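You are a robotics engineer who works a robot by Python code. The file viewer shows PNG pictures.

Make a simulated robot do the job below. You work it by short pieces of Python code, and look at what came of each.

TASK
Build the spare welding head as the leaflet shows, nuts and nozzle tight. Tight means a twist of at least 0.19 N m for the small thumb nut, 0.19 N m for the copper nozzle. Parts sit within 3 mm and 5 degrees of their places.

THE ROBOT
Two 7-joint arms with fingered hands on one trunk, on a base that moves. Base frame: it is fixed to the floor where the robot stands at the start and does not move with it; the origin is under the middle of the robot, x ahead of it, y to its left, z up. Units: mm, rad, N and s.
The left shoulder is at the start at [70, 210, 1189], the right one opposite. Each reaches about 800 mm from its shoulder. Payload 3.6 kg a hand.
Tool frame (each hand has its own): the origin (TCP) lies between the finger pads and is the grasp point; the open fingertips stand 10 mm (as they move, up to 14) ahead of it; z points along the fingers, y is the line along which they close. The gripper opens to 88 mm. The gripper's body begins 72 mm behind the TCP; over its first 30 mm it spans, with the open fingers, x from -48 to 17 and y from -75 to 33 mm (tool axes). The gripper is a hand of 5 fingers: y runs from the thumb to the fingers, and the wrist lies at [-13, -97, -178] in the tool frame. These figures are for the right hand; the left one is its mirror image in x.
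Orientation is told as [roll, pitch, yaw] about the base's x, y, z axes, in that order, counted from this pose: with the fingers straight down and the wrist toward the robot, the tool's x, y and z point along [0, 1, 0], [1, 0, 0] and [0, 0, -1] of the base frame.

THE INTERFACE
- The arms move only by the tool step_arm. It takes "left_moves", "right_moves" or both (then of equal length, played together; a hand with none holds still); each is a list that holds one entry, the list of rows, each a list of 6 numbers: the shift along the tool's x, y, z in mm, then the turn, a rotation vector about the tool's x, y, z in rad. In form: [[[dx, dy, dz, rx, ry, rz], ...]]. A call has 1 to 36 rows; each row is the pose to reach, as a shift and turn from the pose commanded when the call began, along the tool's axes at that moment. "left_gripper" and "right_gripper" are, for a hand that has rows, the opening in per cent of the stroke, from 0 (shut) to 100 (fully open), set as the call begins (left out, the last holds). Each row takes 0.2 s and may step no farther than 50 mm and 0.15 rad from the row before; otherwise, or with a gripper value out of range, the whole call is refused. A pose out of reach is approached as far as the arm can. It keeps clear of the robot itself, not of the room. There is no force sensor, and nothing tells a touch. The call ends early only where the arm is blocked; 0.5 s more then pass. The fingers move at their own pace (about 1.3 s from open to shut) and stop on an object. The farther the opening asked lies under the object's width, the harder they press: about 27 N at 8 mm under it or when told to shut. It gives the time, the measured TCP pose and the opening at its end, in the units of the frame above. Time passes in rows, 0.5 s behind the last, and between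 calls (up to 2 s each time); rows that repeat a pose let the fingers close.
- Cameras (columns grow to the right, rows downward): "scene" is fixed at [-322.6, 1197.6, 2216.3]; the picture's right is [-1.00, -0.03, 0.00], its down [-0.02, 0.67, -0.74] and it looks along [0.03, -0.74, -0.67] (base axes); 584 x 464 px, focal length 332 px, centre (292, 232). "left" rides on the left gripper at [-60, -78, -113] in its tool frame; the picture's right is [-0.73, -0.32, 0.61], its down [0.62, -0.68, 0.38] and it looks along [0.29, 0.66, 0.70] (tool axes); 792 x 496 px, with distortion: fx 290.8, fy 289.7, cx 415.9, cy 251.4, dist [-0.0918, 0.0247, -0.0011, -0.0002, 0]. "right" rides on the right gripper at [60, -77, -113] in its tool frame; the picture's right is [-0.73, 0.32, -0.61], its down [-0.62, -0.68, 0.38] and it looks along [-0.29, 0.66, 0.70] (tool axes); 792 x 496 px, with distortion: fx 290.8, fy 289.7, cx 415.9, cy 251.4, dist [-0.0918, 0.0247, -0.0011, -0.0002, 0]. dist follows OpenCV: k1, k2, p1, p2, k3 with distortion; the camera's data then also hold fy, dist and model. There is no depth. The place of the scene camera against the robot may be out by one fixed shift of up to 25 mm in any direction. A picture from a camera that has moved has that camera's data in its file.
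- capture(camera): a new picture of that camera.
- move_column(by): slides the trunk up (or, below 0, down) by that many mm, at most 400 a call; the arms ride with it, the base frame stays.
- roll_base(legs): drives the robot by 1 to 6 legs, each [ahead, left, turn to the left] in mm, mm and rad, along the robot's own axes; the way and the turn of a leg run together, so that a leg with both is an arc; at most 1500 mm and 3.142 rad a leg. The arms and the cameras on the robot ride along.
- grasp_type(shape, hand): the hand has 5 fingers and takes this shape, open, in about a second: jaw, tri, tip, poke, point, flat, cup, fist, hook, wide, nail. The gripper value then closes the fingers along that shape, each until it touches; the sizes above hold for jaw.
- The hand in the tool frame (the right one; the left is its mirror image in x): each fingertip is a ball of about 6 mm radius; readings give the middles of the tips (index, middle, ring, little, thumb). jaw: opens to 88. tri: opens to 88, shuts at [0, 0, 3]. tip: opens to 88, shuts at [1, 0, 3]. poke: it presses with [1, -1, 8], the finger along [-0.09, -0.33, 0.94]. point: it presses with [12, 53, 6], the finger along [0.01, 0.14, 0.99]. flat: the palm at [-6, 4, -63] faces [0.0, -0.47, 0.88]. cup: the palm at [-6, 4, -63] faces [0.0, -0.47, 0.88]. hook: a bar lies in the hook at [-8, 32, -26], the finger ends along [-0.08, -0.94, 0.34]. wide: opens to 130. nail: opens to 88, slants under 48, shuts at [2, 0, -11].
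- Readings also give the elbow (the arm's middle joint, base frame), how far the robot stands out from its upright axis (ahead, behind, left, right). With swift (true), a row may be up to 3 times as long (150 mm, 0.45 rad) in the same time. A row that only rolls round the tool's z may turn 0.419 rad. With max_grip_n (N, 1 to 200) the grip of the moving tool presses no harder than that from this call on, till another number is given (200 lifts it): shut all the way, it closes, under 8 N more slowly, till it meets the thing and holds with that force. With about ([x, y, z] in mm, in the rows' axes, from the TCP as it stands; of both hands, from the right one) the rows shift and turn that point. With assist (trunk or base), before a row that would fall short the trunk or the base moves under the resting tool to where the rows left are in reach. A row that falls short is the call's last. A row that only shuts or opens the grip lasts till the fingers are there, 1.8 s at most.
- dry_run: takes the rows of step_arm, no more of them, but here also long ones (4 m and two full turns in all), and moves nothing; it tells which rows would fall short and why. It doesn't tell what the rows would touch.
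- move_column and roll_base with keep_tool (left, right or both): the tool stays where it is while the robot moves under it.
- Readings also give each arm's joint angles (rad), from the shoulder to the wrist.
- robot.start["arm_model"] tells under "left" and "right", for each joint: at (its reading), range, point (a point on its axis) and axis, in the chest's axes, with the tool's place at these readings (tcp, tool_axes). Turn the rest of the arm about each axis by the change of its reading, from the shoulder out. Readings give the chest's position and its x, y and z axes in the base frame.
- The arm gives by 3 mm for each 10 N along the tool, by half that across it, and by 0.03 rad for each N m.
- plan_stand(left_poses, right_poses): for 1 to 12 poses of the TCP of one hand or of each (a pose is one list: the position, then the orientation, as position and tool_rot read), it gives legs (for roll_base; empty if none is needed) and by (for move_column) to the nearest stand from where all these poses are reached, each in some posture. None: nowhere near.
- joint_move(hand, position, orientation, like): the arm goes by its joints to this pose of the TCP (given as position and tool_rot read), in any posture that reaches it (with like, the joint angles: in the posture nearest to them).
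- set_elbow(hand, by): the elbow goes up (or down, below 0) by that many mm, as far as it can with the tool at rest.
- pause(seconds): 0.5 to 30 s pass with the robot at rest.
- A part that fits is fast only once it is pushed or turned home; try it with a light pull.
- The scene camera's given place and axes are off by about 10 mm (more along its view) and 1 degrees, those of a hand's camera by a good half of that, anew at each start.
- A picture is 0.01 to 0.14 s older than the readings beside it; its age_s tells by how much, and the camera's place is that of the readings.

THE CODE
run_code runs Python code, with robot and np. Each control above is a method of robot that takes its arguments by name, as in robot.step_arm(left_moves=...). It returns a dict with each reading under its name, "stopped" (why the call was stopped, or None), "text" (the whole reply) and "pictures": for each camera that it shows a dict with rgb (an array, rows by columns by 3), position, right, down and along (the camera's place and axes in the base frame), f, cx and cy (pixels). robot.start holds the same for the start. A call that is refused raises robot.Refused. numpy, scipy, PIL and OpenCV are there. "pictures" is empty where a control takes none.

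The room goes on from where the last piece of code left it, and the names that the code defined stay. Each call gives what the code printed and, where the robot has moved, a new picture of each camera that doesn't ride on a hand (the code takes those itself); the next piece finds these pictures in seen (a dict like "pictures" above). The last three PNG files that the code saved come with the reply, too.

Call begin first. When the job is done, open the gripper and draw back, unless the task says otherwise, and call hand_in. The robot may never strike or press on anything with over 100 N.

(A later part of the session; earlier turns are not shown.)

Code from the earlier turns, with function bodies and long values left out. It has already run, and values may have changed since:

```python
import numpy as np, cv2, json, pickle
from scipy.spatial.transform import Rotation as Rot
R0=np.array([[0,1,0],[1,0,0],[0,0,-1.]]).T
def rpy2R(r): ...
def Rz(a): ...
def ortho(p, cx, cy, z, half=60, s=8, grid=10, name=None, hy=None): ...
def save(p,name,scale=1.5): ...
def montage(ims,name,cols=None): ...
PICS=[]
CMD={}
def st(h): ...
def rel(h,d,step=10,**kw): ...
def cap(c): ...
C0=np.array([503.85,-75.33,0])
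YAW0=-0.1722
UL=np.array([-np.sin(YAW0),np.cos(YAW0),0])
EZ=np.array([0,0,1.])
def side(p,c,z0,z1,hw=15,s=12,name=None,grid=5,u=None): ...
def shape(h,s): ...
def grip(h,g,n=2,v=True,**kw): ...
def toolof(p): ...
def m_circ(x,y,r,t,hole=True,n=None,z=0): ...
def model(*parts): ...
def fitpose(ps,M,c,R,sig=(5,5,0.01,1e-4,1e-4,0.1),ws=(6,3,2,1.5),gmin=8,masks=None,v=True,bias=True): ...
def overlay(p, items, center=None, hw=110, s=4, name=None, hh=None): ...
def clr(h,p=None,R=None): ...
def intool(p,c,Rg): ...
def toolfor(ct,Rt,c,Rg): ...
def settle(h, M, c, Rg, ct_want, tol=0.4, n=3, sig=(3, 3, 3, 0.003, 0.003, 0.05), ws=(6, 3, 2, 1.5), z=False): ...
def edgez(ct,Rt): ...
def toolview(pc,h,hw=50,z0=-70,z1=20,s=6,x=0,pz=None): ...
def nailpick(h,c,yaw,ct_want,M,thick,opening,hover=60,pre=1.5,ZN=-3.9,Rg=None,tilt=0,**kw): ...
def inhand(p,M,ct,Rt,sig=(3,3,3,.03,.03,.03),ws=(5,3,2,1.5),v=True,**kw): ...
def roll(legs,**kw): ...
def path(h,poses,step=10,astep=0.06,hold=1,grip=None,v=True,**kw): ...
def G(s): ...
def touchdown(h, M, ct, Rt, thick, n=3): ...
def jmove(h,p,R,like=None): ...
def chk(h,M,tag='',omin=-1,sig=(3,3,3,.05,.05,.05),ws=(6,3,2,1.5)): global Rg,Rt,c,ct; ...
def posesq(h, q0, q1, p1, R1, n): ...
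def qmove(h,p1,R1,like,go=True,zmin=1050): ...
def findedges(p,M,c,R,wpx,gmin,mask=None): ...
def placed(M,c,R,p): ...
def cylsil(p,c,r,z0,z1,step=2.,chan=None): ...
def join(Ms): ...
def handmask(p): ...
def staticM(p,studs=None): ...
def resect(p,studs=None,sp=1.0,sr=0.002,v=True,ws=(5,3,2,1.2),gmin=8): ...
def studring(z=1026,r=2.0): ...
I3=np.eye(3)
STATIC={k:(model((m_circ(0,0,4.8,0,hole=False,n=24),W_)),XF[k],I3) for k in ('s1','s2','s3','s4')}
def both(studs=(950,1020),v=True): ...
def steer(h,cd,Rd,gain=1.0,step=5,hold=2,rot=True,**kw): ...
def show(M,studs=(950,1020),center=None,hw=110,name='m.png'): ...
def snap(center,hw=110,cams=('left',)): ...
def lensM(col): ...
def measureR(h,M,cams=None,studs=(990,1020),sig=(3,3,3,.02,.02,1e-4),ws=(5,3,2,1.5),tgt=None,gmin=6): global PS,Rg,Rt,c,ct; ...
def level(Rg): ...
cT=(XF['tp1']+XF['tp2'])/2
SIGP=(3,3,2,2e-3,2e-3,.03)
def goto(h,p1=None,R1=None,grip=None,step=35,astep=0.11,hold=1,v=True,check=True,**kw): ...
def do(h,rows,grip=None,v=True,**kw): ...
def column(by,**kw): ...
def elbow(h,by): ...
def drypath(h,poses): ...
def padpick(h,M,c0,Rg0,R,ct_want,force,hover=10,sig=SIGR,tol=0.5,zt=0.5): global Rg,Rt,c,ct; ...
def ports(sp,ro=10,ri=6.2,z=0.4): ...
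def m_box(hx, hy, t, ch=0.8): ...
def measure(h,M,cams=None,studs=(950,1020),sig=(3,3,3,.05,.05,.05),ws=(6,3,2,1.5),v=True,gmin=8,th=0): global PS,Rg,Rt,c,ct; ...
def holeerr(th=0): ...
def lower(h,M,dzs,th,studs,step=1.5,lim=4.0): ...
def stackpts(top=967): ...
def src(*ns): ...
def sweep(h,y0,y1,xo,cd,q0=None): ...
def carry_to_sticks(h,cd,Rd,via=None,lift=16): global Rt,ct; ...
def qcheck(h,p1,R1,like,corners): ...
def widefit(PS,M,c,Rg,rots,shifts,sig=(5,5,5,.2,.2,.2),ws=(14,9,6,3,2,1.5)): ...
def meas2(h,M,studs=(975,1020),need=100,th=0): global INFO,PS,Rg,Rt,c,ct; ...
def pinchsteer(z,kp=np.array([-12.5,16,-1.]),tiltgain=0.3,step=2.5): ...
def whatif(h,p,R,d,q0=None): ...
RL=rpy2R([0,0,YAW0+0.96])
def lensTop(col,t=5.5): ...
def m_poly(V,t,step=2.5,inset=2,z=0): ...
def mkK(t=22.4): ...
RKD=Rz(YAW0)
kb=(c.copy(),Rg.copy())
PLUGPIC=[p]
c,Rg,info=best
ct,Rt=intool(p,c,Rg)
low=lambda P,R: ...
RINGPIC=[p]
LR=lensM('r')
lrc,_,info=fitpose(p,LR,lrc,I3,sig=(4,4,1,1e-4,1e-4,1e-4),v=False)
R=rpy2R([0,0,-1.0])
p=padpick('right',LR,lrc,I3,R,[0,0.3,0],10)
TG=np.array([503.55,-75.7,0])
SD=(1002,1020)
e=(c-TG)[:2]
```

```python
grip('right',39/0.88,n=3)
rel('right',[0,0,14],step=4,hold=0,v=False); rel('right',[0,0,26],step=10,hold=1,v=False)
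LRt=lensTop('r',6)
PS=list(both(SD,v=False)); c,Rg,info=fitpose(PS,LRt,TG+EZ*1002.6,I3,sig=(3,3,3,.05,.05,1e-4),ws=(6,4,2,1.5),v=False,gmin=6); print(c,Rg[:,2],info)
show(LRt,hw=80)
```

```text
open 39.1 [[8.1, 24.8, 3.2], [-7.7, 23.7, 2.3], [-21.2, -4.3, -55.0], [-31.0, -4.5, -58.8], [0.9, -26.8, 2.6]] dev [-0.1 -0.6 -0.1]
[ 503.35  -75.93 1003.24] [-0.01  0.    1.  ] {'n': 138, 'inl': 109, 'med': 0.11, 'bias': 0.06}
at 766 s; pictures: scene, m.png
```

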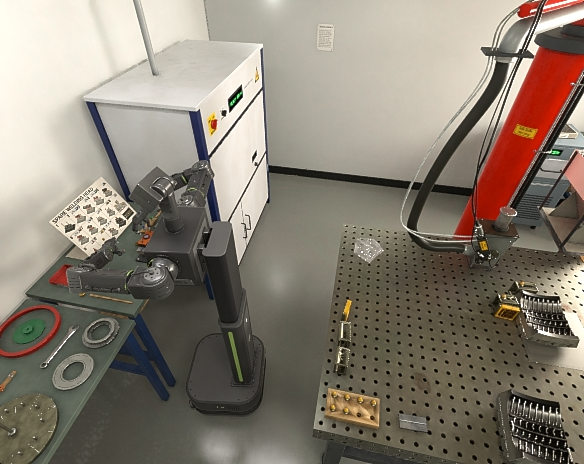

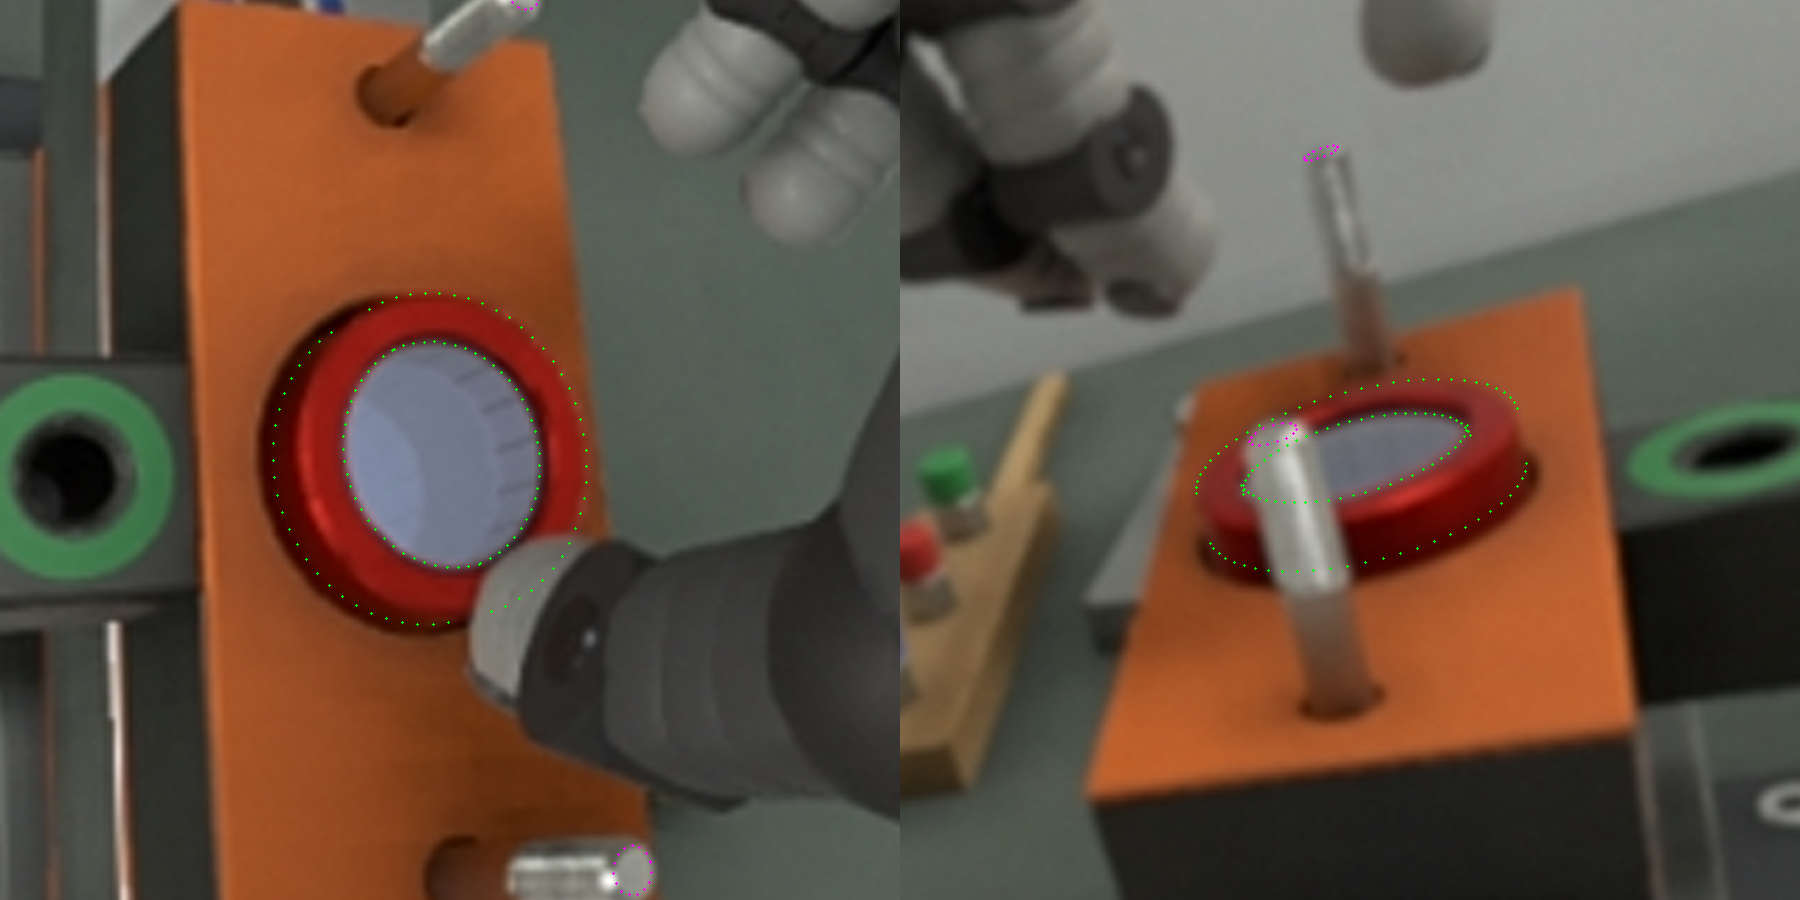

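```python
rel('right',[0,0,50],step=25,hold=0,v=False)
shape('right','jaw')
cTp=np.array(cT[0] if isinstance(cT,tuple) else cT,float); print(cTp)
for z in (1080,980,895): print(z,clr('right',np.r_[cTp[:2],z],[0,0,-0.316]))
goto('right',[530,-230,1095],[0,0,0],grip=62/0.88); print(clr('right'))
goto('right',np.r_[cTp[:2],990],[0,0,-0.316]); print(clr('right'))
p=cap('right'); save(p,'r.png'); PLUGPIC.append(p)
ortho(p,550,-305,894.3,half=90,s=5,name='m.png')
```

```text
[ 520.5  -312.26  894.34]
1080 {'arm_stud': 214, 'hand_stud': 179, 'leaf': 217, 'other': 286, 'cab': 134, 'ik': 0.0, 'q': [1.29, 1.77, -1.5, 1.71, 1.37, -0.74, 0.37]}
980 {'arm_stud': 157, 'hand_stud': 113, 'leaf': 169, 'other': 256, 'cab': 138, 'ik': 0.0, 'q': [1.17, 1.65, -1.69, 1.6, 1.23, -0.45, 0.53]}
895 {'arm_stud': 137, 'hand_stud': 91, 'leaf': 141, 'other': 257, 'cab': 148, 'ik': 0.0, 'q': [0.81, 1.48, -1.56, 1.41, 1.03, -0.23, 0.77]}
t=770 r p=[530.4, -230.8, 1094.0] r=[0.0, 0.004, 0.003] dev=[0.4, -0.8, -1.0] [0, 4, 3] open=63.6 q=[1.29, 1.77, -1.44, 1.89, 1.47, -0.78, 0.17] cab=206
{'arm_stud': 189, 'hand_stud': 122, 'leaf': 237, 'other': 228, 'cab': 132}
t=771 r p=[520.9, -312.5, 989.4] r=[0.001, 0.004, -0.316] dev=[0.4, -0.2, -0.6] [2, 3, 0] open=63.6 q=[1.13, 1.68, -1.62, 1.63, 1.24, -0.48, 0.52] cab=207
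{'arm_stud': 163, 'hand_stud': 119, 'leaf': 183, 'other': 258, 'cab': 135}
at 771 s; pictures: scene, r.png, m.png
```

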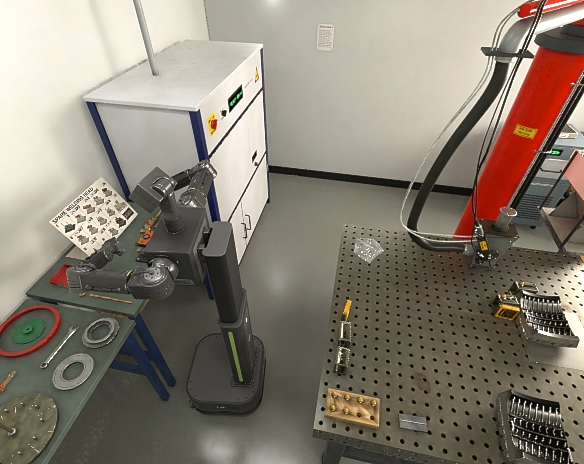

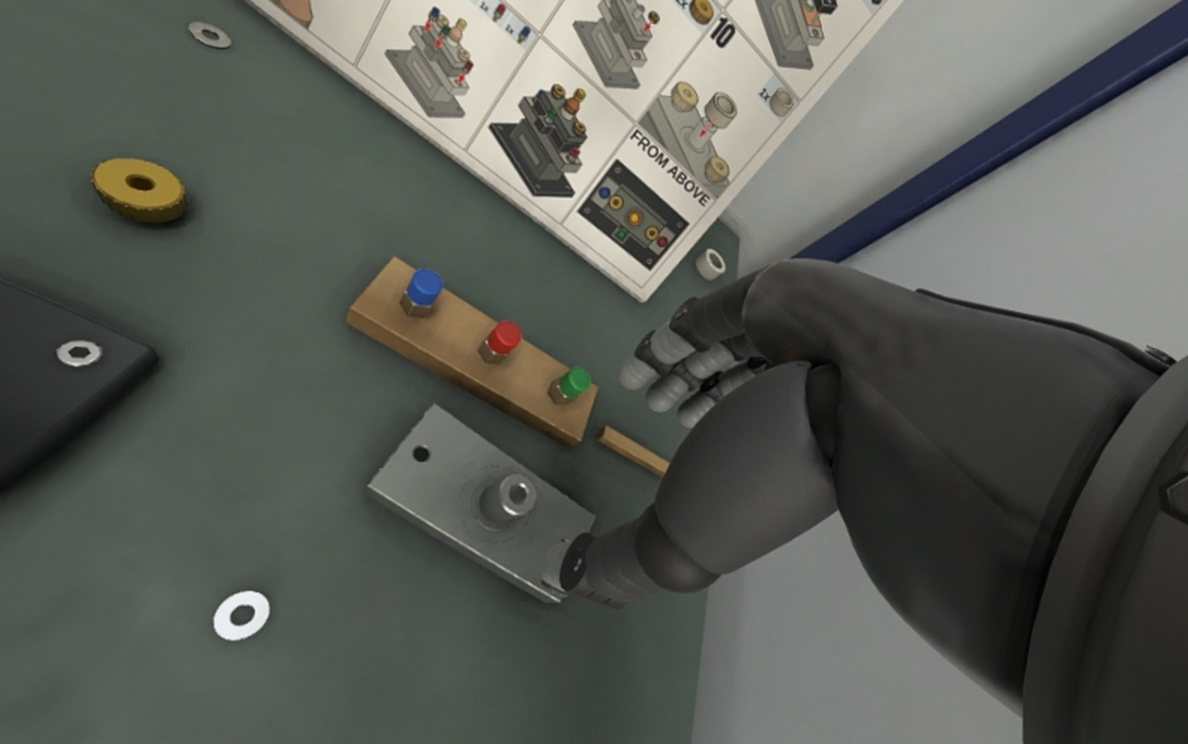

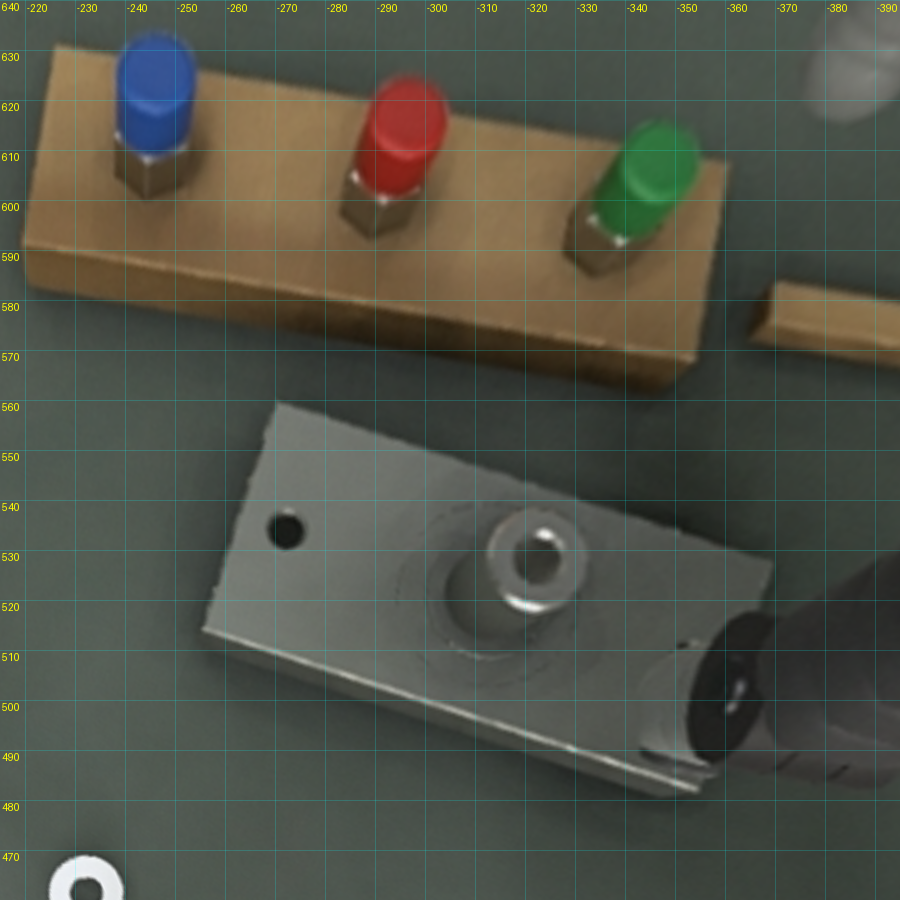

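```python
tp,bt=m_box(24,52,14)
TM=model((tp,None),(bt,None),(m_circ(0,42,3.7,0,n=20,z=-0.5),[-1,-1,-1]),(m_circ(0,-42,3.7,0,n=20,z=-0.5),[-1,-1,-1]))
p1=p
grip('right',58/0.88,n=1,max_grip_n=15)
goto('right',np.r_[cTp[:2]+[2.5,7.6],940],step=25,hold=2,v=False); p2=cap('right'); PLUGPIC.append(p2)
cT_,RT_,info=fitpose([p1,p2],TM,cTp,Rz(-0.316),sig=(3,3,3,.002,.002,.03),v=False,gmin=5); print(cT_,Rot.from_matrix(RT_).as_rotvec(),info)
ims=[overlay(q,[(TM,cT_,RT_)],center=cT_,hw=110,s=4) for q in (p1,p2)]
montage(ims,'m.png')
side(p2,cT_,885,925,hw=20,s=14,name='s.png')
```

```text
open 60.0 [[4.9, 35.0, 4.0], [-9.5, 35.0, 3.4], [-23.0, 36.2, -0.4], [-35.9, 37.2, -11.5], [-0.2, -34.4, 3.4]] dev [ 0.9 -0.4 -0.6]
[ 520.34 -312.14  895.95] [-0.   -0.   -0.32] {'n': 428, 'inl': 324, 'med': 0.29, 'bias': 0.09}
at 773 s; pictures: scene, m.png, s.png
```

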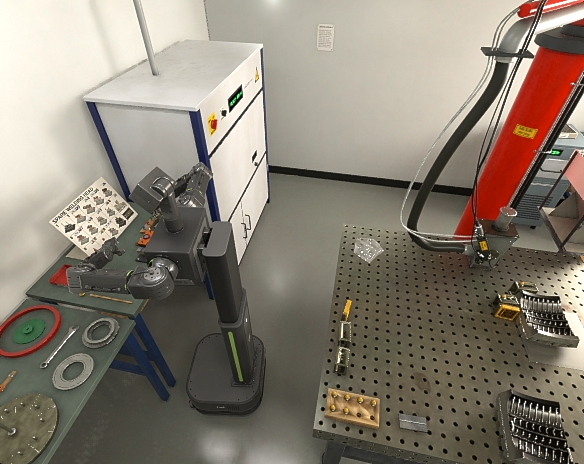

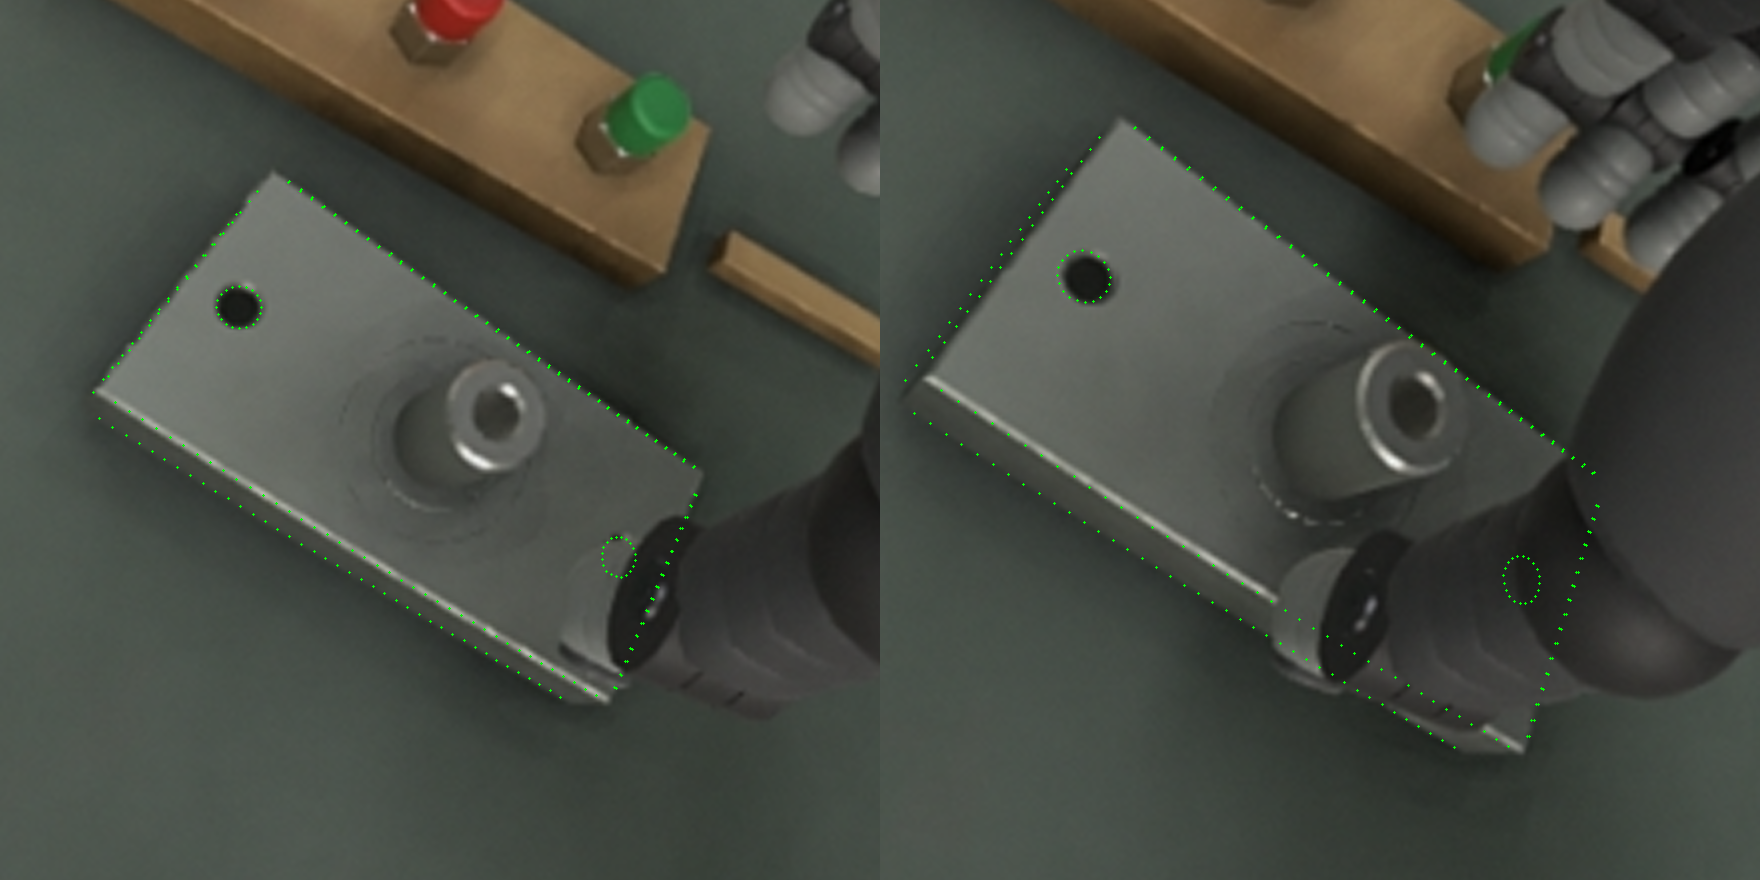

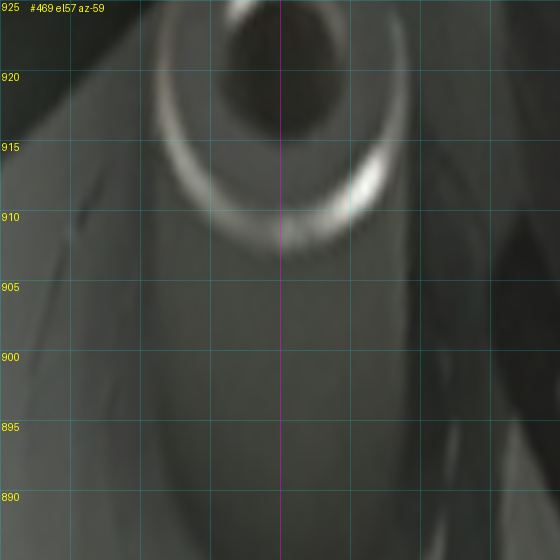

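```python
def mkT(t,hs=26):
    tp,bt=m_box(24,52,t)
    return model((tp,None),(bt,None),(m_circ(0,42,3.7,0,n=20,z=-0.5),[-1,-1,-1]),(m_circ(0,-42,3.7,0,n=20,z=-0.5),[-1,-1,-1]),(m_circ(0,0,4.3,0,n=20,z=hs-0.5),[-1,-1,-1]))
for t_ in (13,14,15,16):
    r=fitpose([p1,p2],mkT(t_),cT_,RT_,sig=(3,3,3,.002,.002,.03),v=False,gmin=5); print(t_,r[0],r[2])
for q in (p1,p2):
    r=fitpose(q,mkT(14),cT_,RT_,sig=(3,3,3,.002,.002,.03),v=False,gmin=5); print(r[0],r[2])
TM=mkT(14)
yT=np.arctan2(RT_[1,0],RT_[0,0]); Rk=rpy2R([0,0,yT]); ctT=np.array([-8,-0.3,-3.0])
p=padpick('right',TM,cT_,RT_,Rk,ctT,18,hover=22,sig=SIGP); print(clr('right')); PLUGPIC.append(p)
rel('right',[0,0,6],step=3,hold=2,v=False); chk('right',TM,'lift')
rel('right',[0,0,14],step=7,hold=2,v=False); chk('right',TM,'lift')
overlay(PICS[-1],[(TM,c,Rg)],center=c,hw=130,s=3.5,name='m.png')
```

```text
13 [ 520.42 -312.17  895.37] {'n': 467, 'inl': 360, 'med': 0.27, 'bias': 0.3}
14 [ 520.44 -312.07  895.64] {'n': 468, 'inl': 342, 'med': 0.3, 'bias': 0.12}
15 [ 520.55 -312.11  895.53] {'n': 467, 'inl': 305, 'med': 0.31, 'bias': 0.06}
16 [ 520.64 -312.15  895.4 ] {'n': 473, 'inl': 299, 'med': 0.34, 'bias': 0.02}
[ 520.7  -312.29  894.35] {'n': 254, 'inl': 225, 'med': 0.2, 'bias': 0.37}
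[ 521.24 -313.66  893.01] {'n': 226, 'inl': 177, 'med': 0.23, 'bias': 0.57}
 settle [-7.72 -0.18 20.46] [-0.01 -0.   -0.  ] {'n': 169, 'inl': 138, 'med': 0.22, 'bias': 0.61}
 settle [-8.39 -0.67 -5.11] [-0. -0. -0.] {'n': 131, 'inl': 103, 'med': 0.19, 'bias': 0.51}
 settle [-8.   -0.08 -3.43] [-0.01 -0.   -0.  ] {'n': 135, 'inl': 108, 'med': 0.19, 'bias': 0.5}
open 40.2 [[4.3, 25.0, 3.5], [-10.2, 26.2, 2.8], [-23.3, 26.2, 0.1], [-35.8, 21.4, -9.5], [0.5, -29.4, 3.2]] dev [ 1.1 -1.3 -1.2]
{'arm_stud': 129, 'hand_stud': 84, 'leaf': 151, 'other': 250, 'cab': 148}
lift t=779.9 open=38.5 [-7.59 -2.65 -4.04] [0.0, -0.013, 0.03] {'n': 144, 'inl': 101, 'med': 0.2, 'bias': 0.38} 
lift t=781.0 open=38.1 [-7.68 -3.05 -5.68] [0.012, -0.034, 0.029] {'n': 127, 'inl': 80, 'med': 0.26, 'bias': 0.44}
at 781 s; pictures: scene, m.png
```

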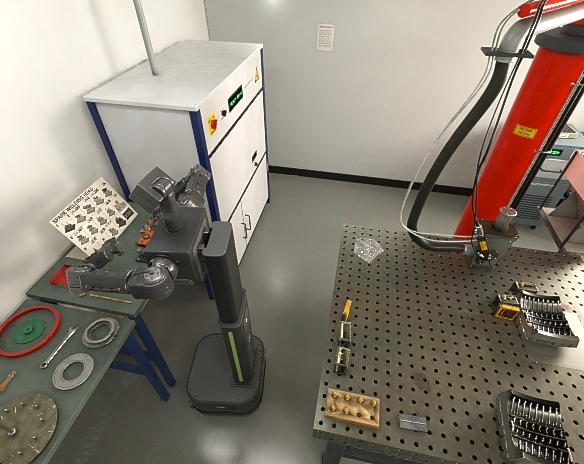

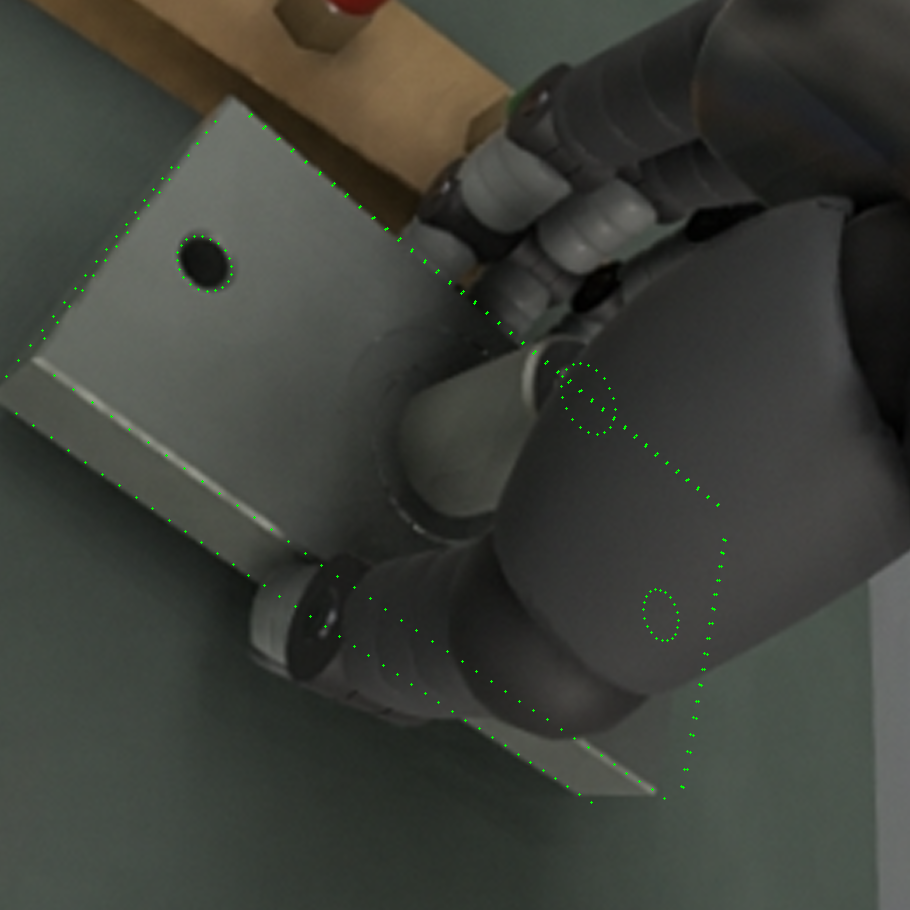

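```python
ct=np.array([-7.6,-2.7,-3.6]); Rt=R0.T@Rz(0) if False else Rot.from_rotvec([0,0,0.03]).as_matrix()@R0.T
goto('right',CMD['right'][0]+[-5,0,160],step=25,v=False); chk('right',TM,'up',sig=(2,2,1,.01,.01,.02))
pT,RT=toolfor(ct,Rt,C0+EZ*1050,RKD); print(clr('right',pT,RT))
goto('right',pT+EZ*18,RT,step=25,astep=0.05,v=False)
goto('right',pT,RT,step=8,hold=2,v=False)
measure('right',TM,studs=(1002,1018),th=14,gmin=5); show(TM,hw=130); print(clr('right'))
```

```text
up t=783.0 open=37.9 [-7.69 -2.21 -2.94] [0.008, 0.02, 0.04] {'n': 136, 'inl': 105, 'med': 0.2, 'bias': 0.51} 
{'arm_stud': 117, 'hand_stud': 33, 'leaf': 268, 'other': 86, 'cab': 141, 'ik': 0.0, 'q': [1.16, 1.6, -1.48, 2.39, 0.72, -1.04, 1.18]}
t=786.6 o=37.4 L [  -1.49   -1.69 1036.  ] R [   0.03   -1.94 1036.37] up [-0.008, 0.006] ct [-8.48 -1.95 -2.2 ] tool-cmd [-0.99 -0.89  0.97] {'n': 353, 'inl': 205, 'med': 0.4, 'bias': 0.51}
{'arm_stud': 119, 'hand_stud': 33, 'leaf': 268, 'other': 85, 'cab': 140}
at 787 s; pictures: scene, m.png
```

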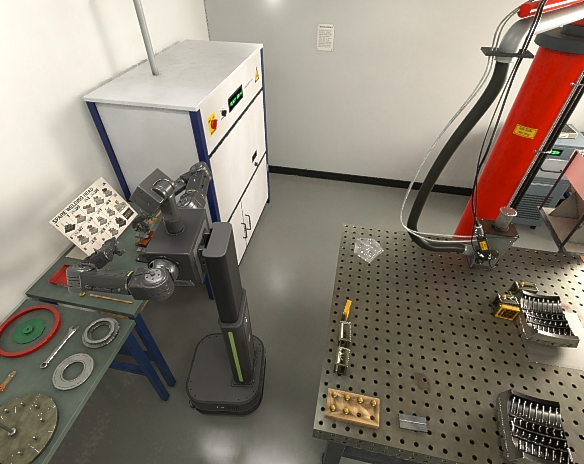

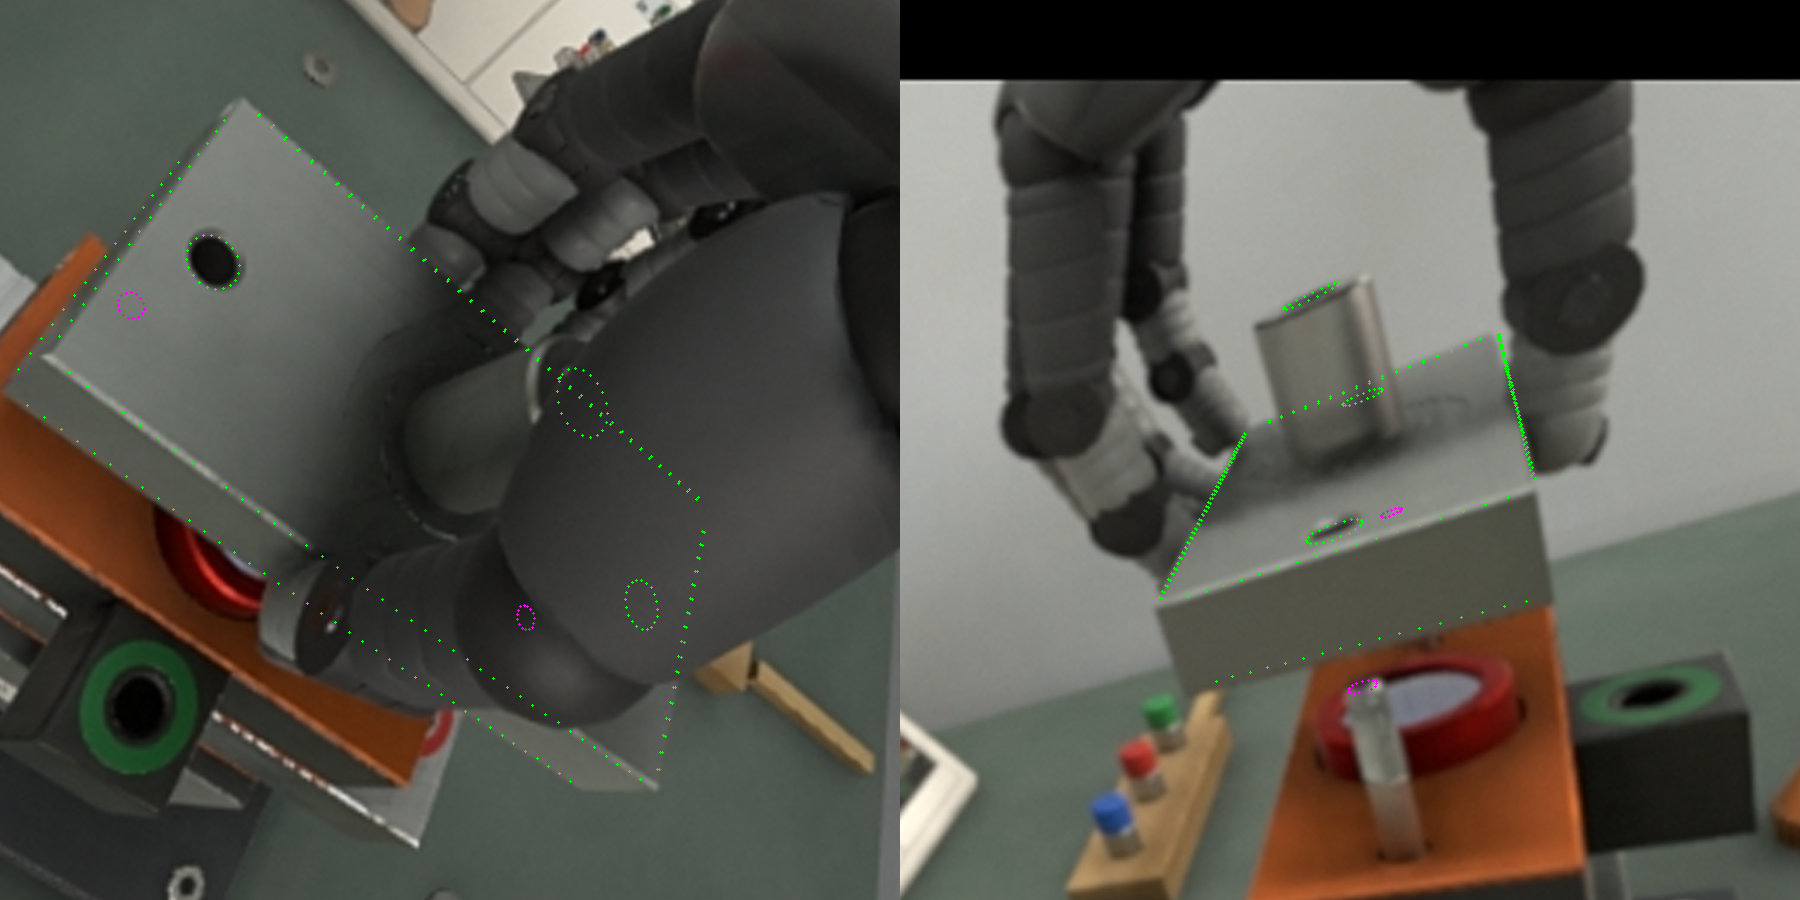

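```python
GRING=model((m_circ(-36,0,10,0,n=40,z=0.4),[-0.2,1,0]),(m_circ(-36,0,5.6,0,hole=False,n=24,z=0.4),[-0.2,1,0]))
STATIC['gring']=(GRING,*kb)
PS=[resect(cap(k),(1000,1023),v=True) for k in ('right','left')]
for t_ in (14,14.5,15,15.5,16):
    r=fitpose(PS,mkT(t_,25),c,Rg,sig=(3,3,3,.03,.03,.03),v=False,gmin=5); print(t_,r[0],np.round(r[1][:2,2],3),r[2])
TM=mkT(15,25); c,Rg,info=fitpose(PS,TM,c,Rg,sig=(3,3,3,.03,.03,.03),v=False,gmin=5); ct,Rt=intool(PS[0],c,Rg)
montage([overlay(q,[(TM,c,Rg),studring(),STATIC['gring'],STATIC['g3']],center=c-EZ*25+UL*20,hw=110,s=4.1) for q in PS],'m.png')
```

```text
resect right [-0.55  0.54 -0.27] [-0.86  2.56 -1.09] {'n': 458, 'inl': 304, 'med': 0.33, 'bias': 0.22}
 resect left [ 0.8  -0.36  0.42] [-2.33  0.6  -0.05] {'n': 570, 'inl': 384, 'med': 0.32, 'bias': 0.14}
14 [ 502.98  -76.64 1050.32] [-0.01  0.01] {'n': 350, 'inl': 211, 'med': 0.41, 'bias': 0.35}
14.5 [ 503.13  -76.64 1050.25] [-0.01  0.01] {'n': 382, 'inl': 216, 'med': 0.43, 'bias': 0.37}
15 [ 503.33  -76.74 1050.27] [-0.01  0.01] {'n': 393, 'inl': 239, 'med': 0.4, 'bias': 0.24}
15.5 [ 503.46  -76.67 1050.45] [0.01 0.  ] {'n': 381, 'inl': 254, 'med': 0.34, 'bias': 0.16}
16 [ 503.36  -76.59 1050.72] [ 0.01 -0.  ] {'n': 382, 'inl': 268, 'med': 0.31, 'bias': -0.04}
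at 787 s; pictures: m.png
```

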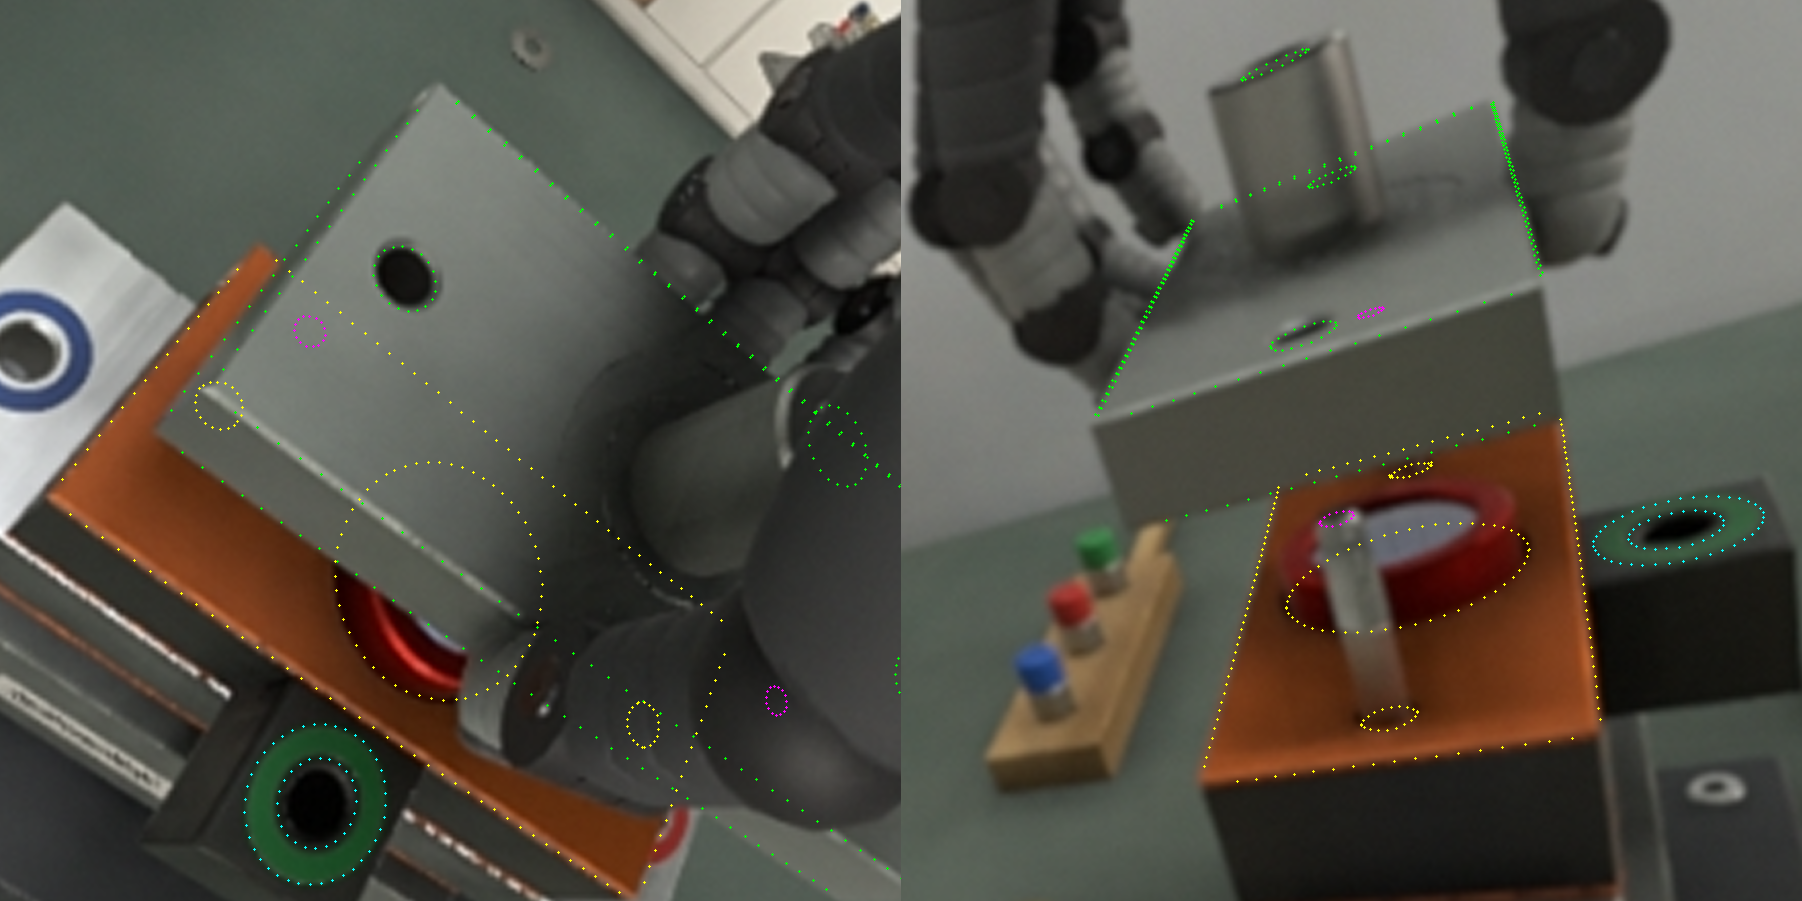

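```python
TM=mkT(16,25); c,Rg,info=fitpose(PS,TM,c,Rg,sig=(3,3,3,.03,.03,.03),v=False,gmin=5); ct,Rt=intool(PS[0],c,Rg)
for k in range(4):
    steer('right',C0+EZ*1044.5+[-0.1,-0.2,0],RKD,gain=1.0 if k==0 else 0.7,step=4); measure('right',TM,studs=(1000,1018),th=16,gmin=5)
    if holeerr(16)<0.7: break
if holeerr(16)<0.9:
    ok=lower('right',TM,[3,3,3],16,(1000,1010))
show(TM,hw=130)
```

```text
t=787.5 o=37.4 L [  -0.05    0.4  1027.75] R [   0.48    0.31 1027.79] up [-0.014, 0.003] ct [-8.49 -1.8  -2.58] tool-cmd [-0.76  0.26  0.4 ] {'n': 359, 'inl': 202, 'med': 0.44, 'bias': 0.21}
t=788.6 o=37.4 L [   0.26    0.88 1025.01] R [   0.96    0.76 1024.78] up [-0.015, -0.0] ct [-8.59 -1.8  -2.57] tool-cmd [-0.37  0.77  0.51] {'n': 325, 'inl': 190, 'med': 0.41, 'bias': 0.2}
t=789.7 o=37.4 L [   0.39    0.48 1021.75] R [  -0.35    0.62 1022.26] up [-0.045, 0.014] ct [-7.8  -2.61 -3.29] tool-cmd [-0.76 -0.17 -0.08] {'n': 328, 'inl': 181, 'med': 0.41, 'bias': -0.52}
HELD UP
at 790 s; pictures: scene, m.png
```

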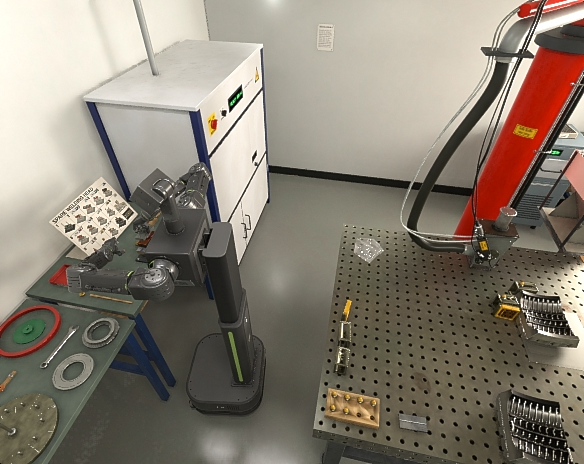

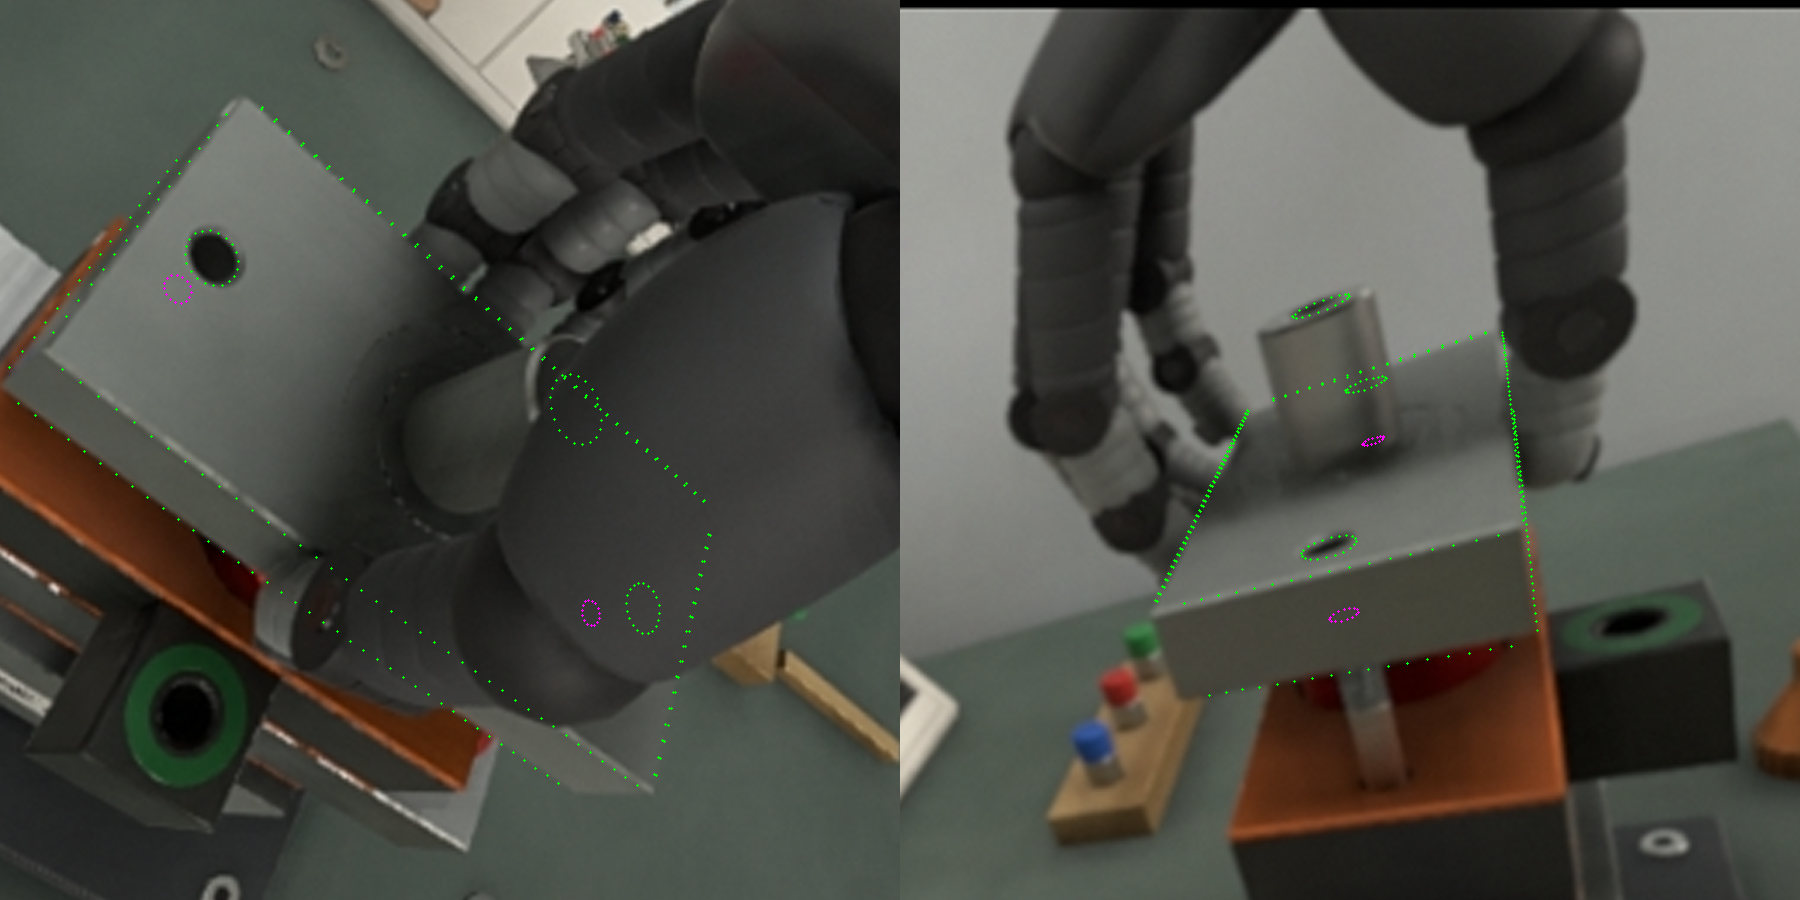

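```python
def measT(studs=None):
    measure('right',TM,studs=studs,th=16,gmin=5,sig=(1,1,1,.006,.006,.01),ws=(3,2,1.5))
ct=np.array([-8.55,-1.8,-2.57]); t,R=toolof(PS[0]); Rt=R.T@Rot.from_rotvec([0,-0.012,0]).as_matrix()@Rz(YAW0+0.004)
measT((1000,1012))
for z in (1033,1026,1021):
    steer('right',np.r_[c[:2]+0.5*(TG[:2]-c[:2]),z],Rot.from_rotvec(0.4*Rot.from_matrix(RKD@Rg.T).as_rotvec()).as_matrix()@Rg,step=2); measT()
    if c[2]>z+2 or np.abs(Rg[:2,2]).max()>0.04: print('held up'); break
show(TM,hw=130)
```

```text
t=789.7 o=37.4 L [  -0.      0.21 1021.45] R [   0.48    0.13 1021.05] up [-0.014, -0.002] ct [-8.32 -1.83 -2.56] tool-cmd [-0.75 -0.17 -0.1 ] {'n': 364, 'inl': 207, 'med': 0.43, 'bias': 0.43}
t=790.8 o=37.4 L [   0.03    0.39 1017.08] R [  -0.51    0.49 1018.29] up [-0.004, 0.015] ct [-8.05 -2.27 -3.42] tool-cmd [-0.48  0.24 -0.33] {'n': 356, 'inl': 202, 'med': 0.41, 'bias': -0.17}
t=792.1 o=37.5 L [  -0.01    0.69 1010.58] R [  -0.34    0.75 1010.12] up [-0.017, -0.002] ct [-8.11 -2.47 -3.57] tool-cmd [-0.38  0.79 -0.07] {'n': 360, 'inl': 204, 'med': 0.4, 'bias': -0.25}
t=793.2 o=37.5 L [  -0.53    0.54 1006.5 ] R [  -0.58    0.55 1005.7 ] up [-0.012, -0.008] ct [-7.93 -2.77 -3.53] tool-cmd [-0.48  0.84  1.07] {'n': 336, 'inl': 200, 'med': 0.38, 'bias': -0.28}
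at 793 s; pictures: scene, m.png
```

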